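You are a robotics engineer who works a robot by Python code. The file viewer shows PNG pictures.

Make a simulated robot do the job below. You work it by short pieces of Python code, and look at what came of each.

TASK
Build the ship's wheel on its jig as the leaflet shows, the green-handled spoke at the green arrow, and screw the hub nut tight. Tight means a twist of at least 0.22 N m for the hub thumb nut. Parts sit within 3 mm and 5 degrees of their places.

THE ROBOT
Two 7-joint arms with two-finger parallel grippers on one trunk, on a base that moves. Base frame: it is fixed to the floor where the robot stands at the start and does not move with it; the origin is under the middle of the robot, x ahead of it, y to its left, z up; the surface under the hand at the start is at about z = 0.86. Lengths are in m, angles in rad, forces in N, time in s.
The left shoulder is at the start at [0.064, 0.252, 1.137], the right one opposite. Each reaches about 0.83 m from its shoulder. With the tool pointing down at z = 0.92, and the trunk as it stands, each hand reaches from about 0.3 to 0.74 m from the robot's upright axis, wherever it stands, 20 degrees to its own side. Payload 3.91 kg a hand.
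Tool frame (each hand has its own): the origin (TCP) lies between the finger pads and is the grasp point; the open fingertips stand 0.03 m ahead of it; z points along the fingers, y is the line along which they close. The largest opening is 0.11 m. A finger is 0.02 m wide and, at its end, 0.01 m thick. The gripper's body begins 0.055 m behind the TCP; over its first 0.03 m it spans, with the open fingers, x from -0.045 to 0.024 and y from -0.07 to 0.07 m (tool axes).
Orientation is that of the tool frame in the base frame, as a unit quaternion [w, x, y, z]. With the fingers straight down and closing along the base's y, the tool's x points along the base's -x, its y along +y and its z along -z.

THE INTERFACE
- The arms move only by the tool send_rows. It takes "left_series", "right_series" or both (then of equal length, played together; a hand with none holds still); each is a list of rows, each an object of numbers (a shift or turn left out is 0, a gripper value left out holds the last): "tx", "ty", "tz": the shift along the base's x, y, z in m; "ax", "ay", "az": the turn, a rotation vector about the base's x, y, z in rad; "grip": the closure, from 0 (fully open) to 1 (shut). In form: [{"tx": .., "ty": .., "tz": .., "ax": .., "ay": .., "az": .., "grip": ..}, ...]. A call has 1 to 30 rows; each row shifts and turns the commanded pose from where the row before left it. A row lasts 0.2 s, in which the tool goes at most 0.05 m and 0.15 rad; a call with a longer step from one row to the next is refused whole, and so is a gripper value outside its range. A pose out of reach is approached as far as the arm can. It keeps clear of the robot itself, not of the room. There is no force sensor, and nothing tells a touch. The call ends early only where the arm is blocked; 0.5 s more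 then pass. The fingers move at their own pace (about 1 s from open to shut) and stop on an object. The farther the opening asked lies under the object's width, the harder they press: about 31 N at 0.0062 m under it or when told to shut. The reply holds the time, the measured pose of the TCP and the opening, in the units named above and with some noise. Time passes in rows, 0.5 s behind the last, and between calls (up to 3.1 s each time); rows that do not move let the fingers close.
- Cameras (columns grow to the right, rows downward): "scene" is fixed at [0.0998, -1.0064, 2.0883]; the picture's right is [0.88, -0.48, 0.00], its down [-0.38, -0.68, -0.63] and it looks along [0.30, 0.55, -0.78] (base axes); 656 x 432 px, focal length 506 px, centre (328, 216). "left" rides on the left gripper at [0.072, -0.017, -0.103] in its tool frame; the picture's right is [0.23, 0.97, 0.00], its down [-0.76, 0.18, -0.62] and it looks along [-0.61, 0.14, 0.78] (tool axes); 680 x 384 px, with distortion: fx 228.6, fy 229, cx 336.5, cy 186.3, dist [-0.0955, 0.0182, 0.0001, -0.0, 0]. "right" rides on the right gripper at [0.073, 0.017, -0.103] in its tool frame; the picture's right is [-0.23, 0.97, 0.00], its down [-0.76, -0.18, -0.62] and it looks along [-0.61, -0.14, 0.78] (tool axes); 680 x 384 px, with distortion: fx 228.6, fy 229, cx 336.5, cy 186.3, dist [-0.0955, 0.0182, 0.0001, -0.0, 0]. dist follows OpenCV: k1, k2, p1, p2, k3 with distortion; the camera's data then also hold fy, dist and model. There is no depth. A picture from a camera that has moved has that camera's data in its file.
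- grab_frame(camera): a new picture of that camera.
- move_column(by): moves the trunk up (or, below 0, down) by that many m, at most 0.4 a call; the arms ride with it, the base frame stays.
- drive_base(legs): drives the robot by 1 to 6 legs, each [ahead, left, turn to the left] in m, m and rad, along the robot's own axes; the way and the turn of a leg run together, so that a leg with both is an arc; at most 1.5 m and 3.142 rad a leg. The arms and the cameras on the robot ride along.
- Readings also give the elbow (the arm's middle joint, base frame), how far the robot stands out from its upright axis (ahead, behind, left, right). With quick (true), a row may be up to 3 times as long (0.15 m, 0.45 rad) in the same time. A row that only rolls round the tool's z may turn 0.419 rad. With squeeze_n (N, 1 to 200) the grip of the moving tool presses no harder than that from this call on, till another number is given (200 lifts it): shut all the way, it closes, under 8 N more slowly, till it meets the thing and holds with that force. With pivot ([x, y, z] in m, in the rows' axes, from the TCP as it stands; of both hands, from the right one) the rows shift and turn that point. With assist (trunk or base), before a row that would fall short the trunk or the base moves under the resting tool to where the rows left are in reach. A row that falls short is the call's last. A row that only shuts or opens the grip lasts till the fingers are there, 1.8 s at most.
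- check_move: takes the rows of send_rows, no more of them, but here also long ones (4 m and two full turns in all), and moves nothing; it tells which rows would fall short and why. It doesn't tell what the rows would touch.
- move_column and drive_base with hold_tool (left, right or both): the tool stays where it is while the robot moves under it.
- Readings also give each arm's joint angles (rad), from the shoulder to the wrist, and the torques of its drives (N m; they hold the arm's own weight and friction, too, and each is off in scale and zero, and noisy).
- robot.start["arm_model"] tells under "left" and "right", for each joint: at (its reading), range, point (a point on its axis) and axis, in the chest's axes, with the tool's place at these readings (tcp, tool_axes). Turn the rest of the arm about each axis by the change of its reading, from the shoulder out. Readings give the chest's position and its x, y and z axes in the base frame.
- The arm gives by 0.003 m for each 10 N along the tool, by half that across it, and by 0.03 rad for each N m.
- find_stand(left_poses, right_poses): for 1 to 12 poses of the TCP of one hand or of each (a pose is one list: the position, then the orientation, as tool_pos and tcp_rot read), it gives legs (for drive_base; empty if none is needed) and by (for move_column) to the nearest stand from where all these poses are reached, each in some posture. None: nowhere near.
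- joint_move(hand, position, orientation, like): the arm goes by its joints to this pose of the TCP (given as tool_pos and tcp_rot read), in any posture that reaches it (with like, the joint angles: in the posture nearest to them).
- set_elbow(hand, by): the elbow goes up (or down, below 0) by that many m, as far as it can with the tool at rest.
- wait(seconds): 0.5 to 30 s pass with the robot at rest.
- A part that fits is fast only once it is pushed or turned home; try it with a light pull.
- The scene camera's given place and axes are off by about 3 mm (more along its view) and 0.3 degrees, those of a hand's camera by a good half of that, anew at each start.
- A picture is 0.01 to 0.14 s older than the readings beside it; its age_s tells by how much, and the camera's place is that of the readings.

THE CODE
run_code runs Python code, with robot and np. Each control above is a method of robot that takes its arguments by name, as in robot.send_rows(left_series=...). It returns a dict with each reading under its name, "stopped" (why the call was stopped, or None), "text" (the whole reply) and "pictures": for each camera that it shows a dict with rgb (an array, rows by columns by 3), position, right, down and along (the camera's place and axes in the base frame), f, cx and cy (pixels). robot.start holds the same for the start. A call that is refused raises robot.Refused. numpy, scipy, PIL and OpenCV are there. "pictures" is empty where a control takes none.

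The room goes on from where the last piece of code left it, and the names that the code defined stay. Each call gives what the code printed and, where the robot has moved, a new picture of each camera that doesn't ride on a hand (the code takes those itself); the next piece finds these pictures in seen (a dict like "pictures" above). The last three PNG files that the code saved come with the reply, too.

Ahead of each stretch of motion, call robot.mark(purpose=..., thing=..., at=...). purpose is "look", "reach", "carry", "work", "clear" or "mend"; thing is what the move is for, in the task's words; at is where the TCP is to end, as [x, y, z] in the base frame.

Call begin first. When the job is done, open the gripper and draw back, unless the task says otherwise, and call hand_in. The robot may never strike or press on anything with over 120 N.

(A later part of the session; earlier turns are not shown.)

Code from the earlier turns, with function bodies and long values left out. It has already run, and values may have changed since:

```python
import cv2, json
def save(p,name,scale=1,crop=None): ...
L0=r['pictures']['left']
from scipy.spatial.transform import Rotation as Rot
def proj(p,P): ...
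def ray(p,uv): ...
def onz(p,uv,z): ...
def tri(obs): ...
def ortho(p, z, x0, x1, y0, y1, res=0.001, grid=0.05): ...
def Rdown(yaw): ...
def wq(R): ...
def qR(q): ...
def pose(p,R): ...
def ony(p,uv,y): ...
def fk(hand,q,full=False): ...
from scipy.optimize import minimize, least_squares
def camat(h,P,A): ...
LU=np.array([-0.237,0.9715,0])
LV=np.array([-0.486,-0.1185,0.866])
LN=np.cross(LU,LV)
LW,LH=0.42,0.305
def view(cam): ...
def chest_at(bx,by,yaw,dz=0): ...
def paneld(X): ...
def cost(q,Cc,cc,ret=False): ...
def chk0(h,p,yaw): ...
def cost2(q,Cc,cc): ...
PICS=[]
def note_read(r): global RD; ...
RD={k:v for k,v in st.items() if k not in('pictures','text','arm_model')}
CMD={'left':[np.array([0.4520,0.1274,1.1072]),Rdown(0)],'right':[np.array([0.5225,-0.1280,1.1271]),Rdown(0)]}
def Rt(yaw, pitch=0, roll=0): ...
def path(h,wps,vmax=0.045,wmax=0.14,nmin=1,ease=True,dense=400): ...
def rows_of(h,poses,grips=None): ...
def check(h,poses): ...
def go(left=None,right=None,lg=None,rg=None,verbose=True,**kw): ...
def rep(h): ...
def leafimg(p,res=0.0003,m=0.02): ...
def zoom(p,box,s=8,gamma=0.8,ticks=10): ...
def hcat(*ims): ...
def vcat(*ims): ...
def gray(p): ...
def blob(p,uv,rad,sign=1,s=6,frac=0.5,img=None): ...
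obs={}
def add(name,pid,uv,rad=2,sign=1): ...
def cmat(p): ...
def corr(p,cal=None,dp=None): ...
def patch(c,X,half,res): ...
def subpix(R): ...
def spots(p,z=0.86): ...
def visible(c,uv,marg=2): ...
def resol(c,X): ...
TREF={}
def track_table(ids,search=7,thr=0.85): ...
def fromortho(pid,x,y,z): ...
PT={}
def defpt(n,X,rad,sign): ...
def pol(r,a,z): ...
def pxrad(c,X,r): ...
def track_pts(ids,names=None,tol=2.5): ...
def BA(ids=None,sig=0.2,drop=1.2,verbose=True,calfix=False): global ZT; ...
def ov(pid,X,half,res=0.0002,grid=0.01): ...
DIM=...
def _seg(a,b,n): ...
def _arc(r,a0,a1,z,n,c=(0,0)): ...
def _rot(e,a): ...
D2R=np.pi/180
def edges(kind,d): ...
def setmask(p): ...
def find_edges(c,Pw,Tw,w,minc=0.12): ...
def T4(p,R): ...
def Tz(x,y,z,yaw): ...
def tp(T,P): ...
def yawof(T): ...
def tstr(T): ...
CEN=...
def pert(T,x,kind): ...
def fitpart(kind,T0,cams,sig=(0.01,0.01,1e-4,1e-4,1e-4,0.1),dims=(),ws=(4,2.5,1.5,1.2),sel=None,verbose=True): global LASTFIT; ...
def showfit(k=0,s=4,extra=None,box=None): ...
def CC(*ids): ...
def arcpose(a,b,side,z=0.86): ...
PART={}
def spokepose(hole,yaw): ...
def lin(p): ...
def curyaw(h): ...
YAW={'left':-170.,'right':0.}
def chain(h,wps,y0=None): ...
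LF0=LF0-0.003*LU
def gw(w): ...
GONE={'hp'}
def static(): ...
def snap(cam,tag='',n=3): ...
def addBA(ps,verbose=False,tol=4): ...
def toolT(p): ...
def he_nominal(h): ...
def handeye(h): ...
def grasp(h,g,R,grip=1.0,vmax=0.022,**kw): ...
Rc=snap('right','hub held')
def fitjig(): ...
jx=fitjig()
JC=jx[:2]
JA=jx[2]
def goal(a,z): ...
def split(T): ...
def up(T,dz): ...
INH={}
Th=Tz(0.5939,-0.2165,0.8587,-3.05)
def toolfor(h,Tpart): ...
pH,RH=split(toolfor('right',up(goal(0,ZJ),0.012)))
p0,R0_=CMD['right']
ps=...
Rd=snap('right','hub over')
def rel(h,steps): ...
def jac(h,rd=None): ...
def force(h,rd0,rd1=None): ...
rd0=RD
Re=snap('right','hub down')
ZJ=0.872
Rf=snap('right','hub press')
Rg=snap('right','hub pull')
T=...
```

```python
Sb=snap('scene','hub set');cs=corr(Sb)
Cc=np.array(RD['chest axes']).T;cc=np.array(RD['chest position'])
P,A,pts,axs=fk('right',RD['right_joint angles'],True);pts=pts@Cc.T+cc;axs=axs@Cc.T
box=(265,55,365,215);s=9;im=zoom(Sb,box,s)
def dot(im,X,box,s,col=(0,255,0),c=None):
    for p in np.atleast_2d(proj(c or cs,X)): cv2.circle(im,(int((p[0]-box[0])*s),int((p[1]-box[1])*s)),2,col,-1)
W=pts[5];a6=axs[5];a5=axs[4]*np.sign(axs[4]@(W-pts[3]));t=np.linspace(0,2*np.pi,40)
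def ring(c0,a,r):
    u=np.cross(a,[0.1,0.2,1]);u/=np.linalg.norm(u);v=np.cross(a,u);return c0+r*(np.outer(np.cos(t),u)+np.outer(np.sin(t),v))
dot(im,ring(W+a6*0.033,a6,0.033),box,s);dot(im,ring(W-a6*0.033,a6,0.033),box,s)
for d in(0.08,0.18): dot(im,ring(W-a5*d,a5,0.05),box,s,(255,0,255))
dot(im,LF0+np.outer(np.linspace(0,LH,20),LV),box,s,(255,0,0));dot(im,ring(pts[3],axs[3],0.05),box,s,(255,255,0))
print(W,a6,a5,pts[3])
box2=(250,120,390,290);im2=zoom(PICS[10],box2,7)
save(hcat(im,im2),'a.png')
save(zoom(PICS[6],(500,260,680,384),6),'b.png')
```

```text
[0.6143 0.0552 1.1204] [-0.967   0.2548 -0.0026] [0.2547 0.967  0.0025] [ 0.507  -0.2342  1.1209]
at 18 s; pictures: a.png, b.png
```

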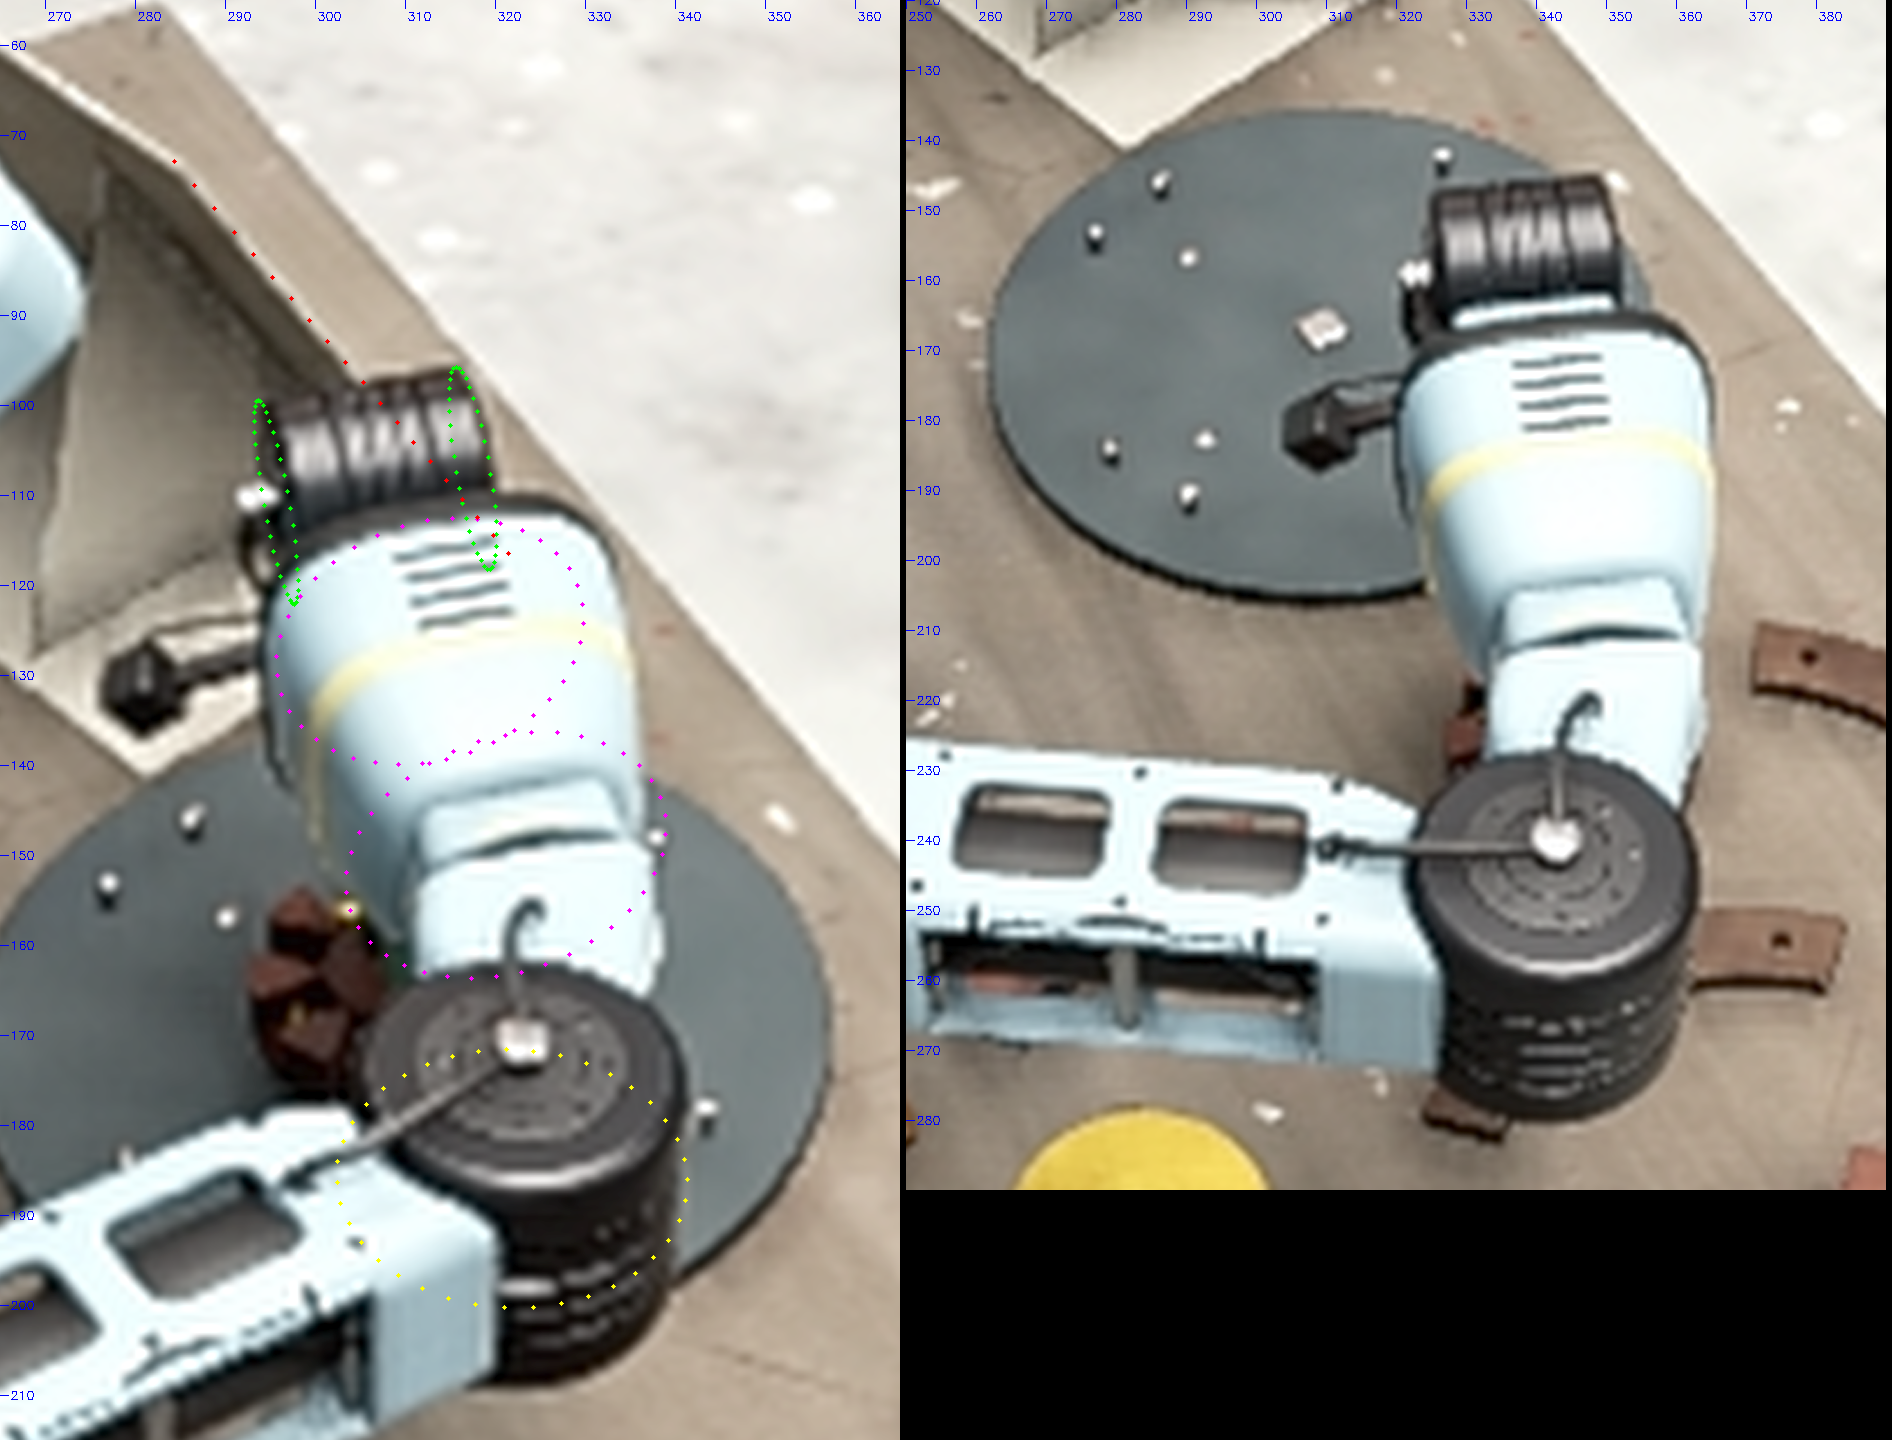

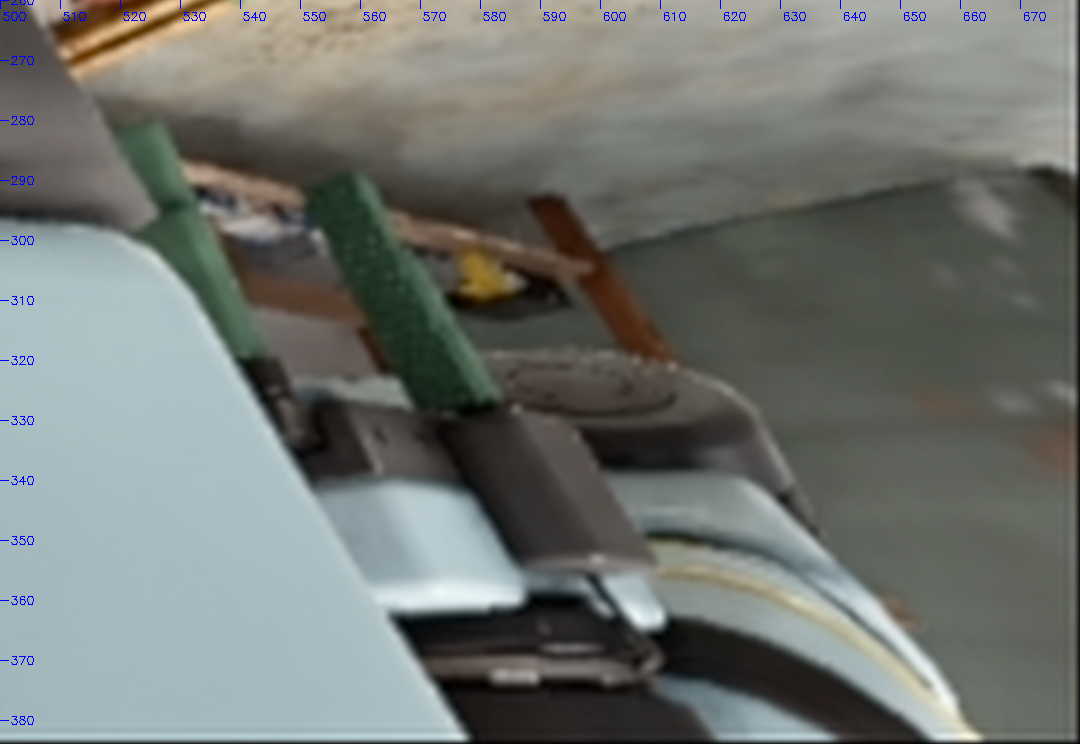

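```python
he=handeye('right');ct=dict(position=he[:3,3],right=he[:3,0],down=he[:3,1],along=he[:3,2],f=228.6,fy=229.,cx=336.5,cy=186.3,dist=L0['dist'])
def onx(p,uv,x):
    d=ray(p,np.array(uv,float)); t=(x-p['position'][0])/d[0]; return p['position']+t*d
for uv in[(176,249),(510,198),(149,301),(553,251),(170,260),(524,190),(542,212)]: print(uv,onx(ct,uv,0.024),onx(ct,uv,0.02))
def boxpts(x0,x1,y0,y1,z0,z1,st=0.008):
    g=[np.linspace(a,b,max(2,int(np.ceil((b-a)/st))+1)) for a,b in((x0,x1),(y0,y1),(z0,z1))];return np.stack(np.meshgrid(*g),-1).reshape(-1,3)
def handpts(h,opening):
    yb=max(0.052,opening/2+0.016);s=-1 if h=='left' else 1
    return np.concatenate([boxpts(-0.01,0.01,opening/2,opening/2+0.016,-0.055,0.03),boxpts(-0.01,0.01,-opening/2-0.016,-opening/2,-0.055,0.03),boxpts(-0.045,0.024,-yb,yb,-0.085,-0.055),boxpts(-0.045,0.035,-0.055,0.055,-0.135,-0.085,0.012),boxpts(0.06,0.11,s*0.02-0.02,s*0.02+0.02,-0.145,-0.095,0.012)])
GUS=[]
for u in(0.082,0.338):
    a=LF0+u*LU;b=a+0.25*LV;c2=a-0.19*np.array([LN[0],LN[1],0])/np.hypot(LN[0],LN[1])
    GUS+=[a*(1-s-t)+b*s+c2*t for s in np.linspace(0,1,26) for t in np.linspace(0,1,26) if s+t<=1.001]
from scipy.spatial import cKDTree
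GT=cKDTree(np.array(GUS))
def leafd(X): return np.minimum(paneld(X),GT.query(X)[0])
def shoulder(h,base=None):
    if base is None:
        Cc=np.array(RD['chest axes']).T;cc=np.array(RD['chest position'])
    else: Cc,cc=chest_at(*base)
    return Cc@np.array([0.02,0.252 if h=='left' else -0.252,0])+cc
def elbow_guess(h,W,S,lift=0.0):
    d=W-S;L=np.linalg.norm(d);L=min(L,0.64);e=d/np.linalg.norm(d);a=(0.334**2-0.309**2+L*L)/(2*L);r=np.sqrt(max(0.334**2-a*a,0))
    o=np.cross([0,0,1],e);o/=np.linalg.norm(o);o*=1 if h=='left' else -1;u=np.cross(e,o);u*=np.sign(u[2])
    return S+a*e+r*(o*np.cos(lift)+u*np.sin(lift))
def clearance(h,p,R,opening=0.05,base=None):
    A=R.as_matrix();X=handpts(h,opening)@A.T+p;W=p-0.19*A[:,2];S=shoulder(h,base);E=elbow_guess(h,W,S)
    a5=(W-E)/np.linalg.norm(W-E);a6=np.cross(a5,A[:,2]);a6/=np.linalg.norm(a6)
    wr=np.concatenate([ring(W+a6*s,a6,0.033) for s in(-0.036,-0.018,0,0.018,0.036)]+[[W+a6*0.047,W-a6*0.047]])
    fa=W-np.outer(np.linspace(0.085,0.31,12),a5)
    return dict(hand=round(float(leafd(X).min()),3),wrist=round(float(leafd(wr).min()),3),fore=round(float(leafd(fa).min()-0.062),3),reach=round(float(np.linalg.norm(W-S)),3))
for base in[(0.11,0,0),(0.11,0.1,0),(0.10,0.04,0.26)]:
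  for dl in(0,8,13):
    a=67.5-dl
    print(base,dl,[clearance('right',pol(0.125,a,z),Rt(a-90),0.05,base) for z in(0.908,0.935)])
```

```text
(176, 249) [ 0.024  -0.0527 -0.0565] [ 0.02   -0.0583 -0.0529]
(510, 198) [ 0.024   0.055  -0.0571] [ 0.02    0.058  -0.0535]
(149, 301) [ 0.024  -0.051  -0.0753] [ 0.02   -0.0564 -0.0732]
(553, 251) [ 0.024   0.0548 -0.0748] [ 0.02    0.0578 -0.0727]
(170, 260) [ 0.024  -0.0524 -0.0611] [ 0.02   -0.0579 -0.0578]
(524, 190) [ 0.024   0.0602 -0.055 ] [ 0.02    0.0637 -0.0513]
(542, 212) [ 0.024   0.0596 -0.0637] [ 0.02    0.063  -0.0607]
(0.11, 0, 0) 0 [{'hand': 0.023, 'wrist': 0.025, 'fore': 0.072, 'reach': 0.649}, {'hand': 0.014, 'wrist': 0.028, 'fore': 0.07, 'reach': 0.648}]
(0.11, 0, 0) 8 [{'hand': 0.021, 'wrist': 0.039, 'fore': 0.076, 'reach': 0.656}, {'hand': 0.018, 'wrist': 0.043, 'fore': 0.074, 'reach': 0.655}]
(0.11, 0, 0) 13 [{'hand': 0.023, 'wrist': 0.049, 'fore': 0.08, 'reach': 0.659}, {'hand': 0.013, 'wrist': 0.053, 'fore': 0.079, 'reach': 0.658}]
(0.11, 0.1, 0) 0 [{'hand': 0.023, 'wrist': 0.024, 'fore': 0.08, 'reach': 0.589}, {'hand': 0.014, 'wrist': 0.026, 'fore': 0.079, 'reach': 0.588}]
(0.11, 0.1, 0) 8 [{'hand': 0.021, 'wrist': 0.037, 'fore': 0.084, 'reach': 0.598}, {'hand': 0.018, 'wrist': 0.041, 'fore': 0.083, 'reach': 0.596}]
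(0.11, 0.1, 0) 13 [{'hand': 0.023, 'wrist': 0.046, 'fore': 0.088, 'reach': 0.602}, {'hand': 0.013, 'wrist': 0.051, 'fore': 0.087, 'reach': 0.601}]
(0.1, 0.04, 0.26) 0 [{'hand': 0.023, 'wrist': 0.027, 'fore': 0.086, 'reach': 0.567}, {'hand': 0.014, 'wrist': 0.026, 'fore': 0.085, 'reach': 0.566}]
(0.1, 0.04, 0.26) 8 [{'hand': 0.021, 'wrist': 0.036, 'fore': 0.093, 'reach': 0.574}, {'hand': 0.018, 'wrist': 0.039, 'fore': 0.092, 'reach': 0.573}]
(0.1, 0.04, 0.26) 13 [{'hand': 0.023, 'wrist': 0.045, 'fore': 0.098, 'reach': 0.578}, {'hand': 0.013, 'wrist': 0.049, 'fore': 0.097, 'reach': 0.577}]
at 18 s; pictures: none, as the robot has not moved
```

```python
def release(h,w,pre=(),thing=''):
    robot.mark(purpose='clear',thing=thing,at=(CMD[h][0]+np.sum(np.array(pre).reshape(-1,3),0)*1e-3).tolist())
    ps=rel(h,list(pre)+[(0,0,0)]);return go(**{h:ps,h[0]+'g':[None]*(len(ps)-1)+[gw(w)]})
def near(y,ref): return y+180*np.round((ref-y)/180)
def grip_arc(T,ref,z,dl=0):
    p=tp(T,[0.125*np.cos(dl*D2R),0.125*np.sin(dl*D2R),0]);p[2]=z;return p,near(yawof(T)+dl-90,ref)
def hop(h,p1,y1,zc,y0=None,vmax=0.045,lift=None,via=None):
    """rise straight, arc over at height zc, come straight down to p1"""
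    p0,R0=CMD[h];y0=YAW[h] if y0 is None else y0;p1=np.array(p1,float);d=p1-p0;d[2]=0
    za=p0[2]+(lift if lift is not None else 0.75*(zc-p0[2]));zb=p1[2]+0.6*(zc-p1[2])
    w=[(np.r_[(p0+0.015*d)[:2],za],Rt(y0+0.02*(y1-y0)))] if za>p0[2]+0.004 else []
    if via is None: via=[(np.r_[(p0+f*d)[:2],zc],y0+(y1-y0)*g) for f,g in((0.25,0.3),(0.75,0.78))]
    w+=[(np.array(p,float),Rt(y)) for p,y in via]+[(np.r_[(p1-0.03*d)[:2],zb],Rt(y1-0.01*(y1-y0))),(p1,Rt(y1))]
    return path(h,w,vmax=vmax)
r=release('right',0.046,[(0,0,-2.5)],'hub')
Rh=snap('right','hub free');addBA([Rh]);PART['hub']=fitpart('hub',Tz(0.615,0.0555,0.8705,0.2),[corr(Rh)],sig=(0.003,0.003,1e-3,0.01,0.01,0.05))
YAW['right']=-7
g,y=grip_arc(PART['R4'],0,0.937)
ps=hop('right',g,y,0.985);print(len(ps),check('right',ps))
robot.mark(purpose='reach',thing='rim piece',at=[g[0],g[1],0.897])
r=go(right=ps);YAW['right']=y
P_=snap('right','R4 hover');addBA([P_])
print(tstr(PART['R4']));T=fitpart('rim',PART['R4'],[corr(P_)],ws=(6,4,2.5,1.5));print('tool',tstr(toolT(P_)))
save(P_,'r.png',2);save(showfit(0,4),'a.png')
```

```text
{"right joints allow a turn about the tool's z of": [4.712, -1.222]}
t=19.1 right pos [0.6155 0.0551 0.93  ] err mm [-0.2 -0.2  0.8] rot mrad [ 2. -2.  4.] open 0.0454 q [1.995, 0.037, -1.559, 1.347, -1.62, 1.571, -1.714] tau [16.34, -0.06, 8.86, 1.17, 0.04, -0.03, -0.02] elb [0.5085, -0.2337, 1.1198] chest [0.1553, -0.0004, 1.144]
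18 right n ['t21', 'C3h1', 'R4p1', 'R4h1', 'C4h1', 'J1a', 'Js1', 'Js2', 'J2b', 'J3a'] dp [-0.2 -0.6 -0.7 -0.6  0.3  0.7]
hub xyz [0.6153 0.0553 0.8701] yaw 0.11 tilt [0.02 0.14] n 131 med px 0.16 sd [0.1  0.06 0.19 4.2  3.53 1.41] 
15 every row is in reach
{"right joints allow a turn about the tool's z of": [5.934, 0.0]}
t=22.5 right pos [ 0.6619 -0.4949  0.9379] err mm [1.  0.6 0.9] rot mrad [-0.  4.  2.] open 0.0454 q [1.955, 1.084, -1.473, 1.299, -1.614, 1.588, -2.934] tau [13.01, 0.79, 8.67, 0.78, -0.08, -0.09, 0.04] elb [0.3557, -0.5303, 1.1227] chest [0.1551, 0.0003, 1.1458]
19 right n ['t21', 't39', 'C3h1', 'S8h', 'R4h0', 'R4p0', 'R4p1', 'R4h1', 'C4h0', 'C4h1'] dp [-0.3  0.1  0.7  0.5  0.   0.1]
xyz [ 0.6601 -0.3706  0.86  ] yaw -89.65 tilt [ 0. -0.]
rim xyz [ 0.6597 -0.3718  0.86  ] yaw -89.80 tilt [ 0. -0.] n 119 med px 0.16 sd [0.08 0.06 0.09 0.1  0.1  1.23] 
tool xyz [ 0.662  -0.4962  0.9386] yaw -179.55 tilt [-0.23  0.02]
at 22 s; pictures: scene, r.png, a.png
```

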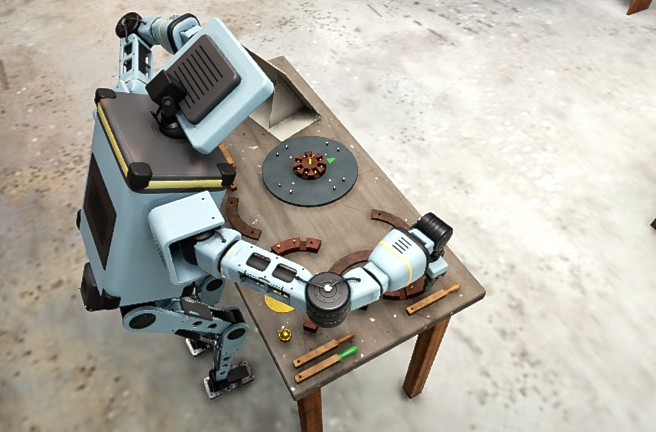

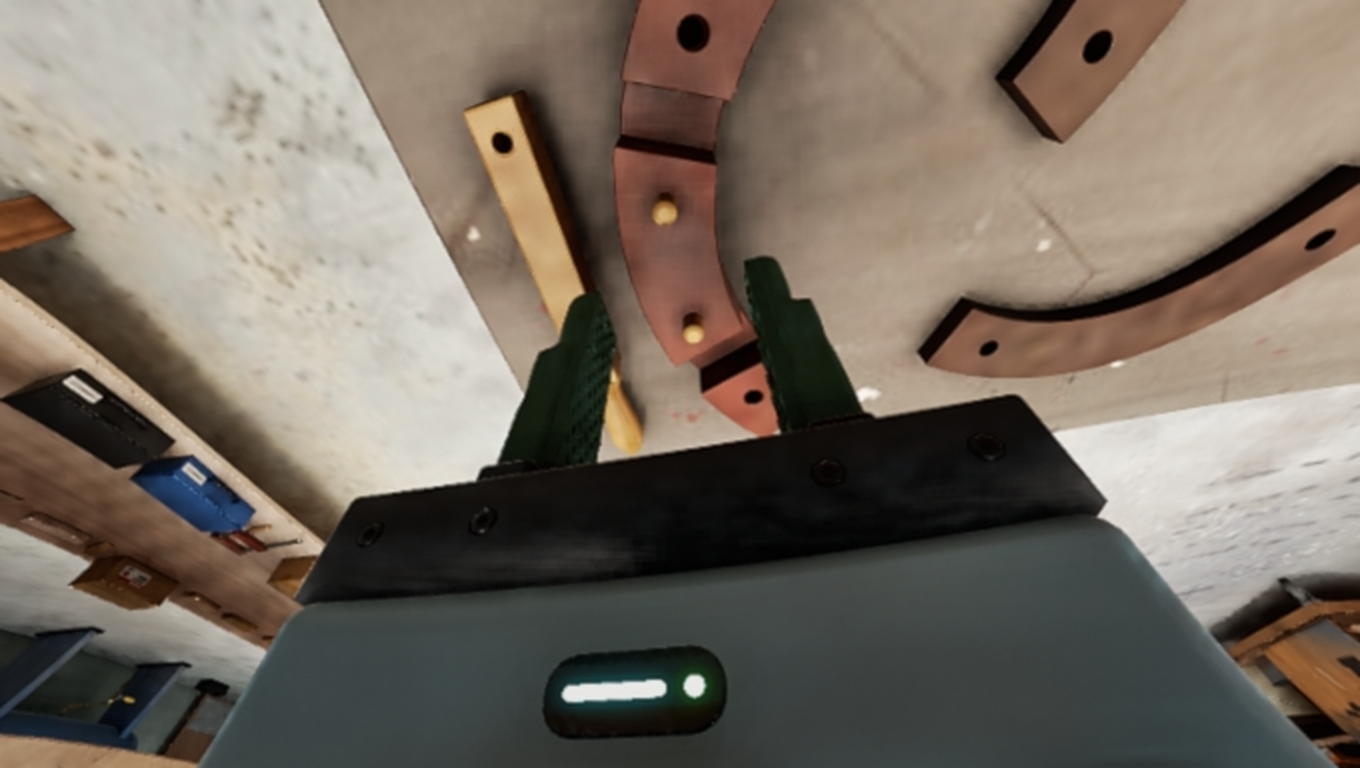

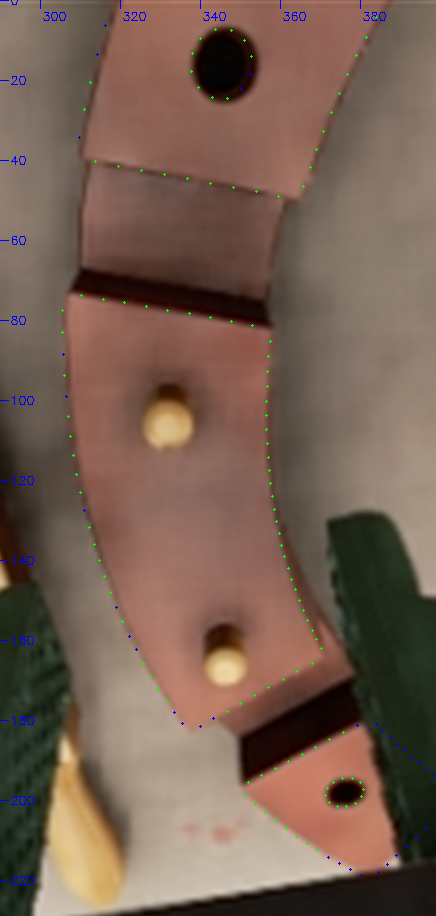

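```python
def kindof(n): return {'h':'hub','R':'rim','C':'cover','S':'spoke','p':'plate'}[n[0]]
def inside(kind,L,m):
    d=DIM[kind];x,y,z=L[...,0],L[...,1],L[...,2];r=np.hypot(x,y)
    if kind=='hub':
        a=np.arctan2(y,x);a=(a+np.pi/8)%(np.pi/4)-np.pi/8;slot=(np.abs(r*np.sin(a))<d['w']-m)&(r*np.cos(a)>d['r0']+m)&(z>d['fl']+m)
        return ((r<d['R']+m)&(z>-m)&(z<d['h']+m)&~slot)|((r<0.006+m)&(z>0)&(z<0.049+m))
    if kind in('rim','cover'):
        a=np.abs(np.arctan2(y,x));b=(r>d['ri']-m)&(r<d['ro']+m)&(a<d['a']*D2R+m/0.125)&(z>-m)&(z<d['h']+m)
        if kind=='rim':
            b&=~((np.abs(r*np.sin(a-22.5*D2R))<d['w']-m)&(z>d['fl']+m))
            b|=(np.hypot(x-0.1227,np.abs(y)-0.02385)<0.004+m)&(z>0)&(z<0.037+m)
        return b
    if kind=='spoke': return (x>d['x0']-m)&(x<0.202+m)&(np.abs(y)<d['w']+m)&(z>-m)&(z<d['h']+m)
    if kind=='plate': return ((r<d['R']+m)&(z>-m)&(z<d['t']+m))|((r<d['rb']+m)&(z>0)&(z<d['h']+m))
def unoccluded(c,Pw,parts,own=None):
    d=c['position']-Pw;d/=np.linalg.norm(d,axis=1,keepdims=True);s=np.arange(0.001,0.10,0.0015)
    X=Pw[:,None]+s[None,:,None]*d[:,None];ok=np.ones(len(Pw),bool)
    for n,T in parts.items():
        if np.linalg.norm(Pw[:,:2]-tp(T,CEN[kindof(n)])[:2],axis=1).min()>0.22: continue
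        L=(X-T[:3,3])@T[:3,:3];ok&=~inside(kindof(n),L,-0.0005 if n==own else (0.0025 if n in HELD.values() else 0.0007)).any(1)
    return ok
HELD={'left':None,'right':None}
def world(p):
    W=dict(PART)
    for h,n in HELD.items():
        if n: W[n]=(toolT(p) if p['cam']==h else T4(p['rd'][h+'_tool_pos'],qR(p['rd'][h+'_tcp_rot'])))@INH[h]
    return W
MAPPED=set()   # parts whose edges serve for localising
def localize(p,verbose=True,use=None):
    i=p['id'];dp=p.get('dp',np.zeros(6));p['W']=world(p)
    for it,(tol,w) in enumerate(((4,3.5),(1.5,2),(1.2,1.3))):
        c=corr(p);W=world(p);names=[n for n in static() if len([j for j in obs.get(n,{}) if j!=i])>1]
        for n in obs:
            if TREF.get(n)!=i: obs[n].pop(i,None)
        X=np.array([PT[n] for n in names]);own=[n[:2] for n in names]
        ok=np.ones(len(names),bool)
        for o in set(own):
            m=np.array([q==o for q in own])
            for e in([0,0,0.001],[0.004,0,0.001],[-0.004,0,0.001],[0,0.004,0.001],[0,-0.004,0.001]): ok[m]&=unoccluded(c,X[m]+e,{k:v for k,v in W.items() if k!=o})
        track_pts([i],[n for n,k in zip(names,ok) if k],tol=tol)
        if it<2 or True: track_table([i])
        use_=[n for n in obs if i in obs[n] and n in PT and len(obs[n])>2 and (n in names or n[0]=='t')]
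        X=np.array([PT[n] for n in use_]).reshape(-1,3);UV=np.array([obs[n][i] for n in use_]).reshape(-1,2)
        EP=[];EM=[]
        for n in (use if use is not None else MAPPED):
            if n in HELD.values(): continue
            P,Tn=edges(kindof(n),DIM[kindof(n)]);Pw=tp(PART[n],P);v=visible(c,proj(c,Pw),3)
            if v.sum()<5: continue
            Pw=Pw[v];m=find_edges(c,Pw,Tn[v]@PART[n][:3,:3].T,w);k=m[2]&unoccluded(c,Pw,W,n);EP.append(Pw[k]);EM.append(np.c_[m[0],m[1],m[3]][k])
        EP=np.concatenate(EP) if EP else np.zeros((0,3));EM=np.concatenate(EM) if EM else np.zeros((0,5))
        rb=lambda e:np.sign(e)*np.sqrt(np.log1p(e*e))
        def f(x,raw=False):
            c=corr(p,dp=x);a=(proj(c,X)-UV).ravel();b=((proj(c,EP)-EM[:,:2])*EM[:,2:4]).sum(1)
            if raw: return a,b
            s=max(w/1.5,1);return np.r_[1.5*rb(a/(0.35*s)),0.45*rb(b/(0.3*s))*EM[:,4],x/np.array([7e-4]*3+[1e-3]*3)]
        o=least_squares(f,dp,x_scale=1e-3);dp=o.x;p['dp']=dp
    a,b=f(dp,True);p['W']=world(p)
    if verbose: print('loc',i,p['tag'],'pts',len(use_),'%.2f'%(np.median(np.abs(a)) if len(a) else 0),'edges',len(b),'%.2f'%(np.median(np.abs(b)) if len(b) else 0),'dp',np.round(dp*1000,1),'sd',np.round(1000*np.sqrt(np.diag(np.linalg.inv(o.jac.T@o.jac)))[:3],2))
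_find=find_edges
def fitn(n,T0,ps,**kw):
    """fit part n in pictures ps, with occlusion by the others"""
    global find_edges
    def fe(c,Pw,Tw,w,minc=0.10):
        m=_find(c,Pw,Tw,w,minc);W=dict(c.get('W') or world(c));W[n]=T0
        return m[0],m[1],m[2]&unoccluded(c,Pw,W,n),m[3]
    find_edges=fe
    try: return fitpart(kindof(n),T0,[corr(p) for p in ps],**kw)
    finally: find_edges=_find
def spoke_init():
    for n,y in(('S1',90),('S2',92),('S4',89.5),('S6',0),('S7',0),('S8',0)): PART[n]=spokepose(PT[n+'h'],y)
spoke_init()
for n,side in(('R1',(-1,0)),('R2',(0,1)),('R3',(0,1)),('R4',(0,-1)),('C1',(-1,0)),('C2',(-1,0)),('C3',(0,1)),('C4',(1,0))): PART[n]=arcpose(PT[n+'h0'],PT[n+'h1'],side)
print(tstr(PART['R4']))
T=fitn('R4',PART['R4'],[P_],dims=('ri','ro','w','rh'))
fitn('S8',PART['S8'],[P_],dims=('x0','x1','w','rh'));fitn('C4',PART['C4'],[P_],dims=('ri','ro','a','rh'));print(tstr(PART['C4']))
for n in('R4h0','R4h1','R4p0','R4p1','S8h','C4h0','C4h1'): print(n,PT[n])
```

```text
xyz [ 0.6601 -0.3714  0.86  ] yaw -89.90 tilt [ 0. -0.]
rim xyz [ 0.6601 -0.3713  0.86  ] yaw -89.96 tilt [0. 0.] n 131 med px 0.18 sd [0.08 0.12 0.1  0.1  0.1  1.26] {'ri': np.float64(0.10854), 'ro': np.float64(0.14128), 'w': np.float64(0.00976), 'rh': np.float64(0.00452)}
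spoke xyz [ 0.5663 -0.5432  0.8597] yaw -0.12 tilt [-0.  0.] n 71 med px 0.10 sd [0.12 0.11 0.1  0.1  0.1  2.57] {'x0': np.float64(0.0276), 'x1': np.float64(0.14773), 'w': np.float64(0.0087), 'rh': np.float64(0.00348)}
cover xyz [ 0.6219 -0.314   0.86  ] yaw 12.07 tilt [-0. -0.] n 140 med px 0.07 sd [0.18 0.18 0.1  0.1  0.1  1.5 ] {'ri': np.float64(0.10802), 'ro': np.float64(0.14163), 'a': np.float64(44.90765), 'rh': np.float64(0.00426)}
xyz [ 0.622 -0.313  0.86 ] yaw 11.74 tilt [0. 0.]
R4h0 [ 0.5904 -0.4751  0.8855]
R4h1 [ 0.7302 -0.4749  0.8857]
R4p0 [ 0.6367 -0.494   0.8966]
R4p1 [ 0.6845 -0.4941  0.8961]
S8h [ 0.6063 -0.5433  0.8775]
C4h0 [ 0.7092 -0.2235  0.8714]
C4h1 [ 0.7377 -0.3604  0.8714]
at 22 s; pictures: none, as the robot has not moved
```

```python
DIM['rim'].update(ri=0.1083,ro=0.1415,w=0.0097,rh=0.0045,h=0.0257,a=44.85);DIM['cover'].update(ri=0.1081,ro=0.1416,a=44.88,rh=0.0043)
def toolyaw(T): return (yawof(T)+360)%360-180
def offs(p):
    """true tool pose minus commanded, at picture p"""
    T=toolT(p);pc,Rc_=CMD[p['cam']];return T[:3,3]-pc,(Rot.from_matrix(T[:3,:3])*Rc_.inv()).as_rotvec()
def pick(h,n,g,y,hov,thing,zoff=True):
    d,e=offs(hov);print('offset',np.round(d*1000,1),np.round(e*1000,1))
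    gc=np.array(g)-d*[1,1,0.5];yc=y-np.degrees(e[2])
    robot.mark(purpose='reach',thing=thing,at=[float(v) for v in g])
    grasp(h,gc,Rt(yc));YAW[h]=yc;GONE.add(n);MAPPED.discard(n)
    p=snap(h,n+' held');localize(p)
    T=fitn(n,PART[n],[p],sig=(0.004,0.004,3e-4,0.002,0.002,0.05));print('before',tstr(PART[n]))
    INH[h]=np.linalg.inv(toolT(p))@T;HELD[h]=n;PART[n]=T;p['W']=world(p)
    print('grip point in tool',np.round(tp(INH[h],CEN[kindof(n)])*1000,2),tstr(INH[h]),'tool',tstr(toolT(p)))
    return p
def grip_arc(T,ref,z,dl=0):
    p=tp(T,[0.1247*np.cos(dl*D2R),0.1247*np.sin(dl*D2R),0]);p[2]=z;return p,near(yawof(T)+dl-90,ref)
PART['R4']=fitn('R4',PART['R4'],[P_])
g,y=grip_arc(PART['R4'],0,0.897)
Q_=pick('right','R4',g,y,P_,'rim piece')
save(Q_,'r.png',2);save(showfit(0,4),'a.png')
```

```text
rim xyz [ 0.6601 -0.3715  0.86  ] yaw -89.98 tilt [0. 0.] n 132 med px 0.29 sd [0.07 0.06 0.09 0.1  0.1  1.29] 
offset [ 1.1 -0.7  1.6] [0.3 4.  1.7]
{"right joints allow a turn about the tool's z of": [5.934, 0.0]}
t=24.1 right pos [ 0.6588 -0.4973  0.895 ] err mm [-0.2 -1.7 -1.2] rot mrad [-4.  2. -1.] open 0.035 q [1.918, 1.084, -1.545, 1.295, -1.606, 1.482, -2.925] tau [13.62, 1.63, 8.67, 0.84, 0.05, -0.1, 0.03] elb [0.3543, -0.5309, 1.1152] chest [0.1553, -0.0009, 1.1454]
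loc 20 R4 held pts 4 0.07 edges 0 0.00 dp [ 0.5 -0.5  1.1  0.1 -0.2 -0.1] sd [0.14 0.21 0.12]
rim xyz [ 0.6611 -0.3731  0.8601] yaw -90.43 tilt [-0.01  0.01] n 75 med px 0.22 sd [0.07 0.09 0.16 1.99 1.79 1.78] 
before xyz [ 0.6601 -0.3715  0.86  ] yaw -89.98 tilt [0. 0.]
grip point in tool [ 0.14 -0.26 10.14] xyz [-0.0005  0.1248  0.0359] yaw -89.76 tilt [ 0.15 -0.11] tool xyz [ 0.6604 -0.4978  0.8962] yaw 179.81 tilt [-0.14 -0.12]
at 24 s; pictures: scene, r.png, a.png
```

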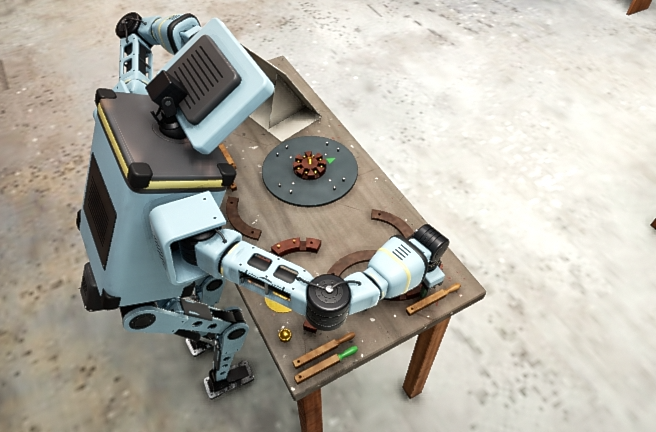

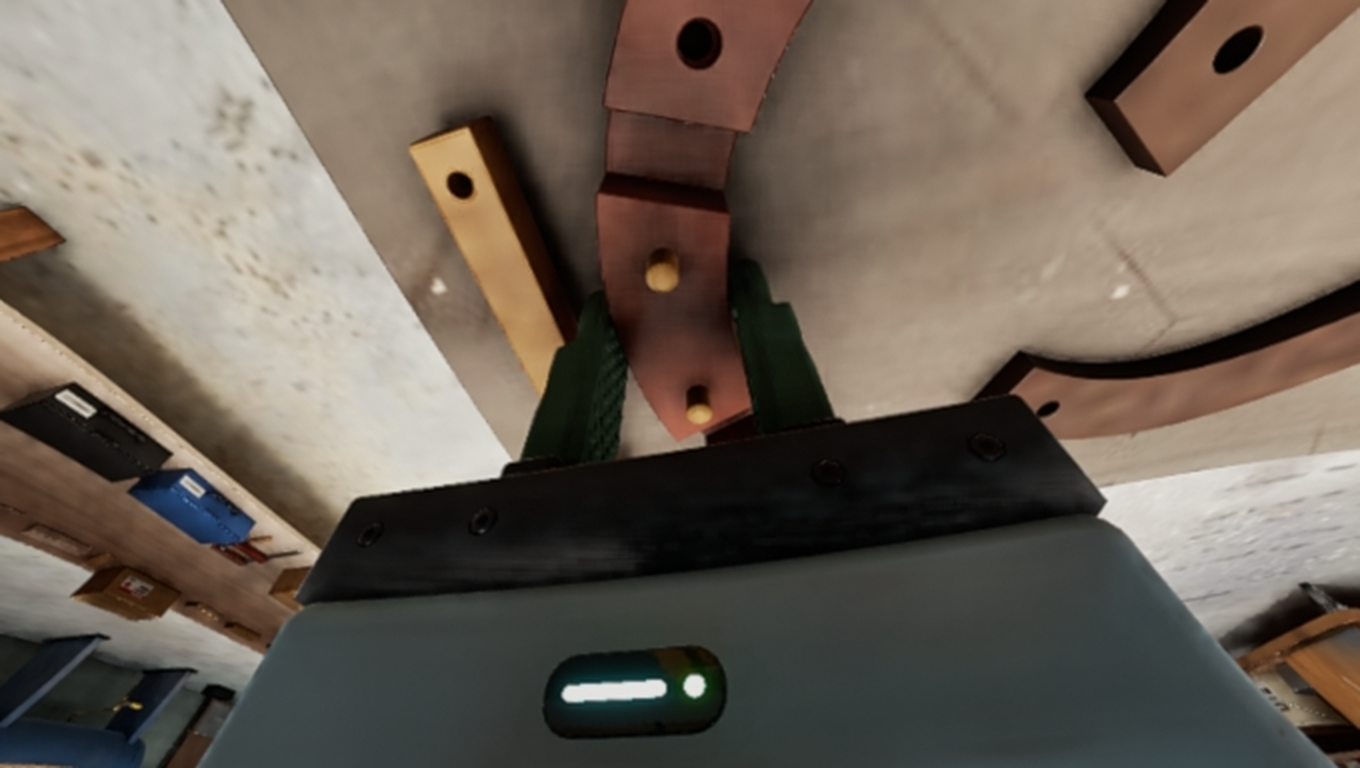

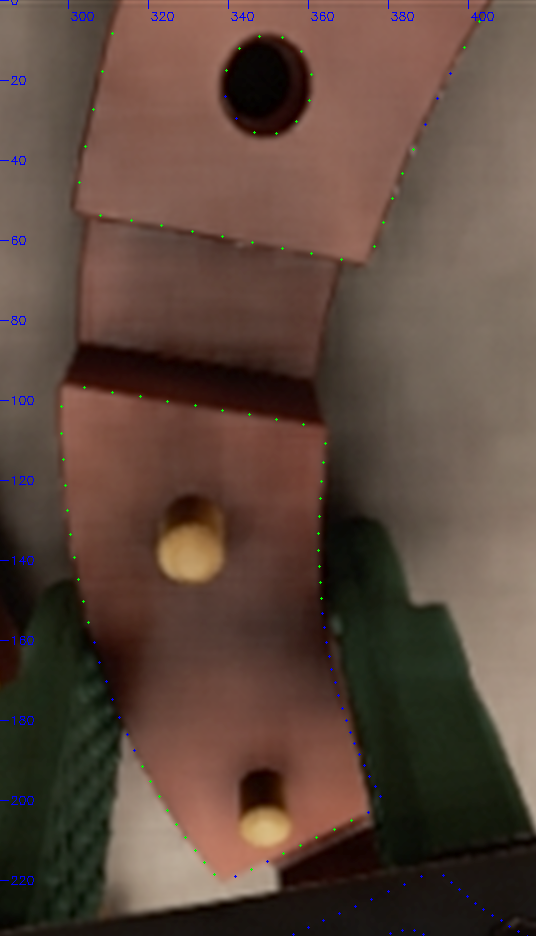

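```python
def level(T):
    return Tz(T[0,3],T[1,3],T[2,3],yawof(T))
def carry_path(h,Tgoal,dz,zc,via=None,ref=None,vmax=0.045,lift=None):
    Tt=toolfor(h,up(Tgoal,dz));p,R=split(Tt);y=toolyaw(Tt)
    y=y+360*np.round(((YAW[h] if ref is None else ref)-y)/360)
    return hop(h,p,y,zc,via=via,vmax=vmax,lift=lift),y,p
def measure(h,Tgoal,tag,feat,fitsig=(0.001,0.001,2e-4,0.004,0.004,0.02)):
    n=HELD[h];p=snap(h,tag,4);localize(p)
    T=fitn(n,toolT(p)@INH[h],[p],sig=fitsig,ws=(3,2,1.4,1.2));G=np.linalg.inv(toolT(p))@T
    print('slip mm',np.round((tp(G,feat)-tp(INH[h],feat))*1000,2).tolist())
    e=tp(Tgoal,feat)-tp(T,feat);print('feature error mm (goal-now)',np.round(e*1000,2).tolist(),'dyaw %.2f'%((yawof(Tgoal)-yawof(T)+180)%360-180))
    return p,T
HOLES=np.array([[0.125*np.cos(34*D2R),s*0.125*np.sin(34*D2R),0] for s in(1,-1)])
Tg=goal(247.5,ZJ)
ps,y,p=carry_path('right',Tg,0.018,0.96);print(len(ps),y,p,check('right',ps))
robot.mark(purpose='carry',thing='rim piece',at=(p-[0,0,0.018]).tolist())
r=go(right=ps);YAW['right']=y
MAPPED.add('hub')
H_,Tn=measure('right',Tg,'R4 over',HOLES)
save(H_,'r.png',2);save(showfit(0,5,extra=np.concatenate([ring(PT['J2b'],np.array([0,0,1.]),0.004)]+[ring(tp(Tn,[0.1227,s*0.02385,0.036]),np.array([0,0,1.]),0.004)[::3] for s in(1,-1)])),'a.png')
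```

```text
13 -22.376027881754453 [ 0.567  -0.0592  0.9261] every row is in reach
{"right joints allow a turn about the tool's z of": [4.363, -1.571]}
t=27.2 right pos [ 0.5669 -0.0573  0.9243] err mm [-0.1  1.9 -1.8] rot mrad [-2.  2.  4.] open 0.035 q [1.96, 0.41, -1.543, 1.826, -1.642, 1.588, -1.339] tau [15.67, 0.04, 9.46, 0.93, -0.06, -0.09, -0.03] elb [0.4876, -0.3549, 1.1113] chest [0.1552, -0.001, 1.1457]
loc 21 R4 over pts 10 0.22 edges 182 0.16 dp [-0.1 -1.5  0.4  0.4 -0.8 -1.3] sd [0.14 0.13 0.09]
rim xyz [0.6147 0.0559 0.8883] yaw -112.29 tilt [-0.33  0.25] n 70 med px 0.20 sd [0.07 0.08 0.14 3.7  2.99 1.53] 
slip mm [[0.06, 0.05, -0.17], [0.06, -0.24, 0.09]]
feature error mm (goal-now) [[-0.5, -0.06, -16.94], [-0.2, 0.67, -15.98]] dyaw -0.32
at 27 s; pictures: scene, r.png, a.png
```

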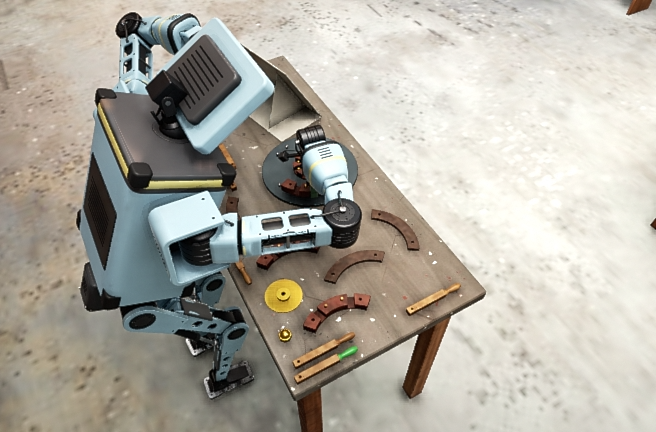

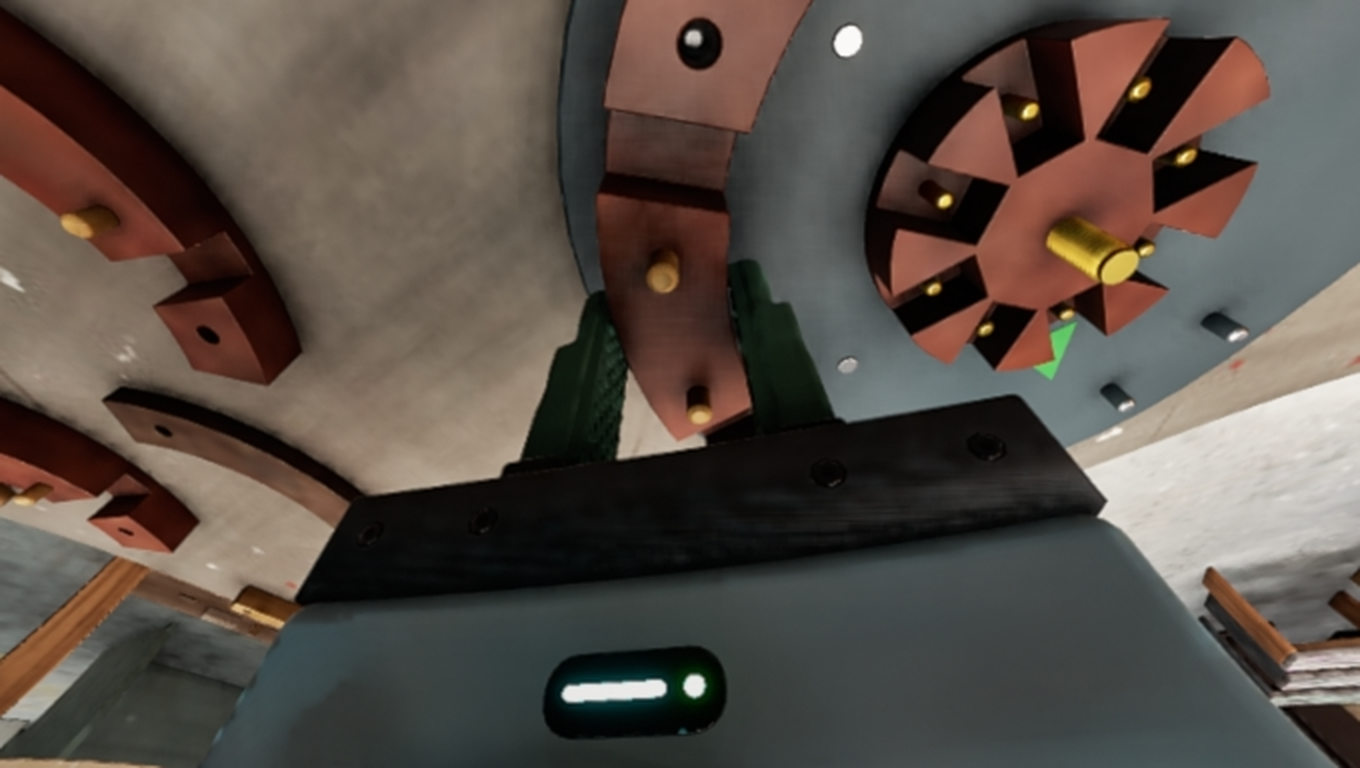

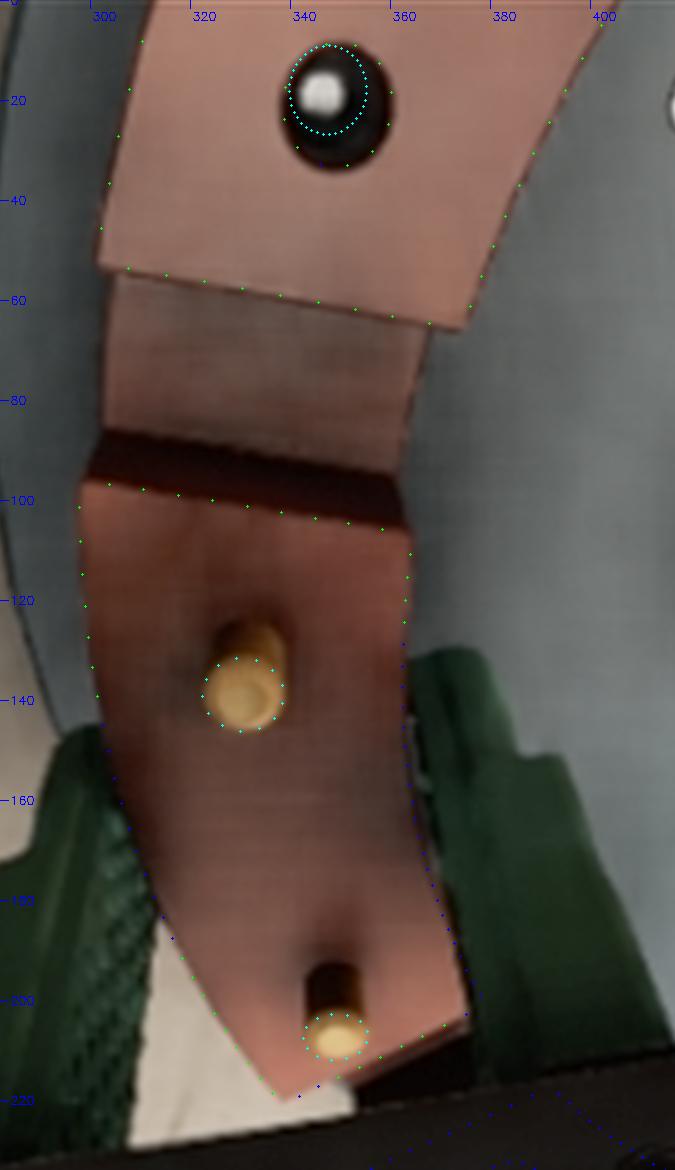

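```python
def seat(h,Tn,Tgoal,p,over=0.004,step=5.0):
    n=HELD[h];tcp=toolT(p)[:3,3];loc=np.linalg.inv(Tn)[:3]@np.r_[tcp,1];loc[2]=0
    d=(tp(Tgoal,loc)-tp(Tn,loc))*1000;dy=(yawof(Tgoal)-yawof(Tn)+180)%360-180
    tot=-d[2]+over*1000;k=int(np.ceil((tot-1)/step));rd0=RD
    print('shift',d.round(2),'dyaw %.2f'%dy)
    go(**{h:rel(h,[(d[0],d[1],-1,dy)]+[(0,0,-(tot-1)/k)]*k)});YAW[h]+=dy
    return after(h,Tgoal,rd0,n+' down')
def after(h,Tgoal,rd0,tag):
    n=HELD[h];print('wrench',force(h,rd0).round(2))
    q=snap(h,tag);localize(q);T=fitn(n,toolT(q)@INH[h],[q],sig=(0.002,0.002,1e-3,0.02,0.02,0.03),ws=(3,2,1.4,1.2))
    k=kindof(n);F={'rim':HOLES,'cover':HOLES,'spoke':np.array([[0.04,0,0],[0.125,0,0]]),'plate':np.array([[0,0,0.]]),'hub':np.array([[0,0,0.]])}[k]
    print('by hand pose, now-goal mm',np.round((tp(toolT(q)@INH[h],F)-tp(Tgoal,F))*1000,1).tolist(),' by fit',np.round((tp(T,F)-tp(Tgoal,F))*1000,1).tolist())
    return q,T
rdh=RD
D_,Td=seat('right',Tn,Tg,H_,over=0.005)
save(D_,'r.png',2)
```

```text
shift [ -0.46   0.35 -16.5 ] dyaw -0.32
{"right joints allow a turn about the tool's z of": [4.363, -1.571]}
t=28.6 right pos [ 0.5663 -0.0593  0.9075] err mm [-0.3 -0.4  2.9] rot mrad [-1.  4. -1.] open 0.035 q [1.93, 0.41, -1.559, 1.819, -1.669, 1.566, -1.337] tau [12.97, 0.18, 6.27, 0.72, -0.24, -0.23, -0.09] elb [0.4882, -0.3565, 1.0998] chest [0.1549, -0.001, 1.1458]
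wrench [-0.   -0.05 -8.79  0.1  -0.2   0.06]
loc 22 R4 down pts 8 0.33 edges 167 0.18 dp [ 1.3 -0.5 -0.7  1.7 -1.   0.9] sd [0.14 0.15 0.11]
rim xyz [0.6145 0.0549 0.8706] yaw -112.68 tilt [-0.1   0.58] n 67 med px 0.19 sd [ 0.1   0.13  0.23 11.54  7.12  2.12] 
by hand pose, now-goal mm [[-0.4, -1.1, -0.6], [-0.2, -0.4, -0.4]]  by fit [[-0.5, -1.1, -0.1], [-0.4, -0.9, -0.9]]
at 29 s; pictures: scene, r.png
```

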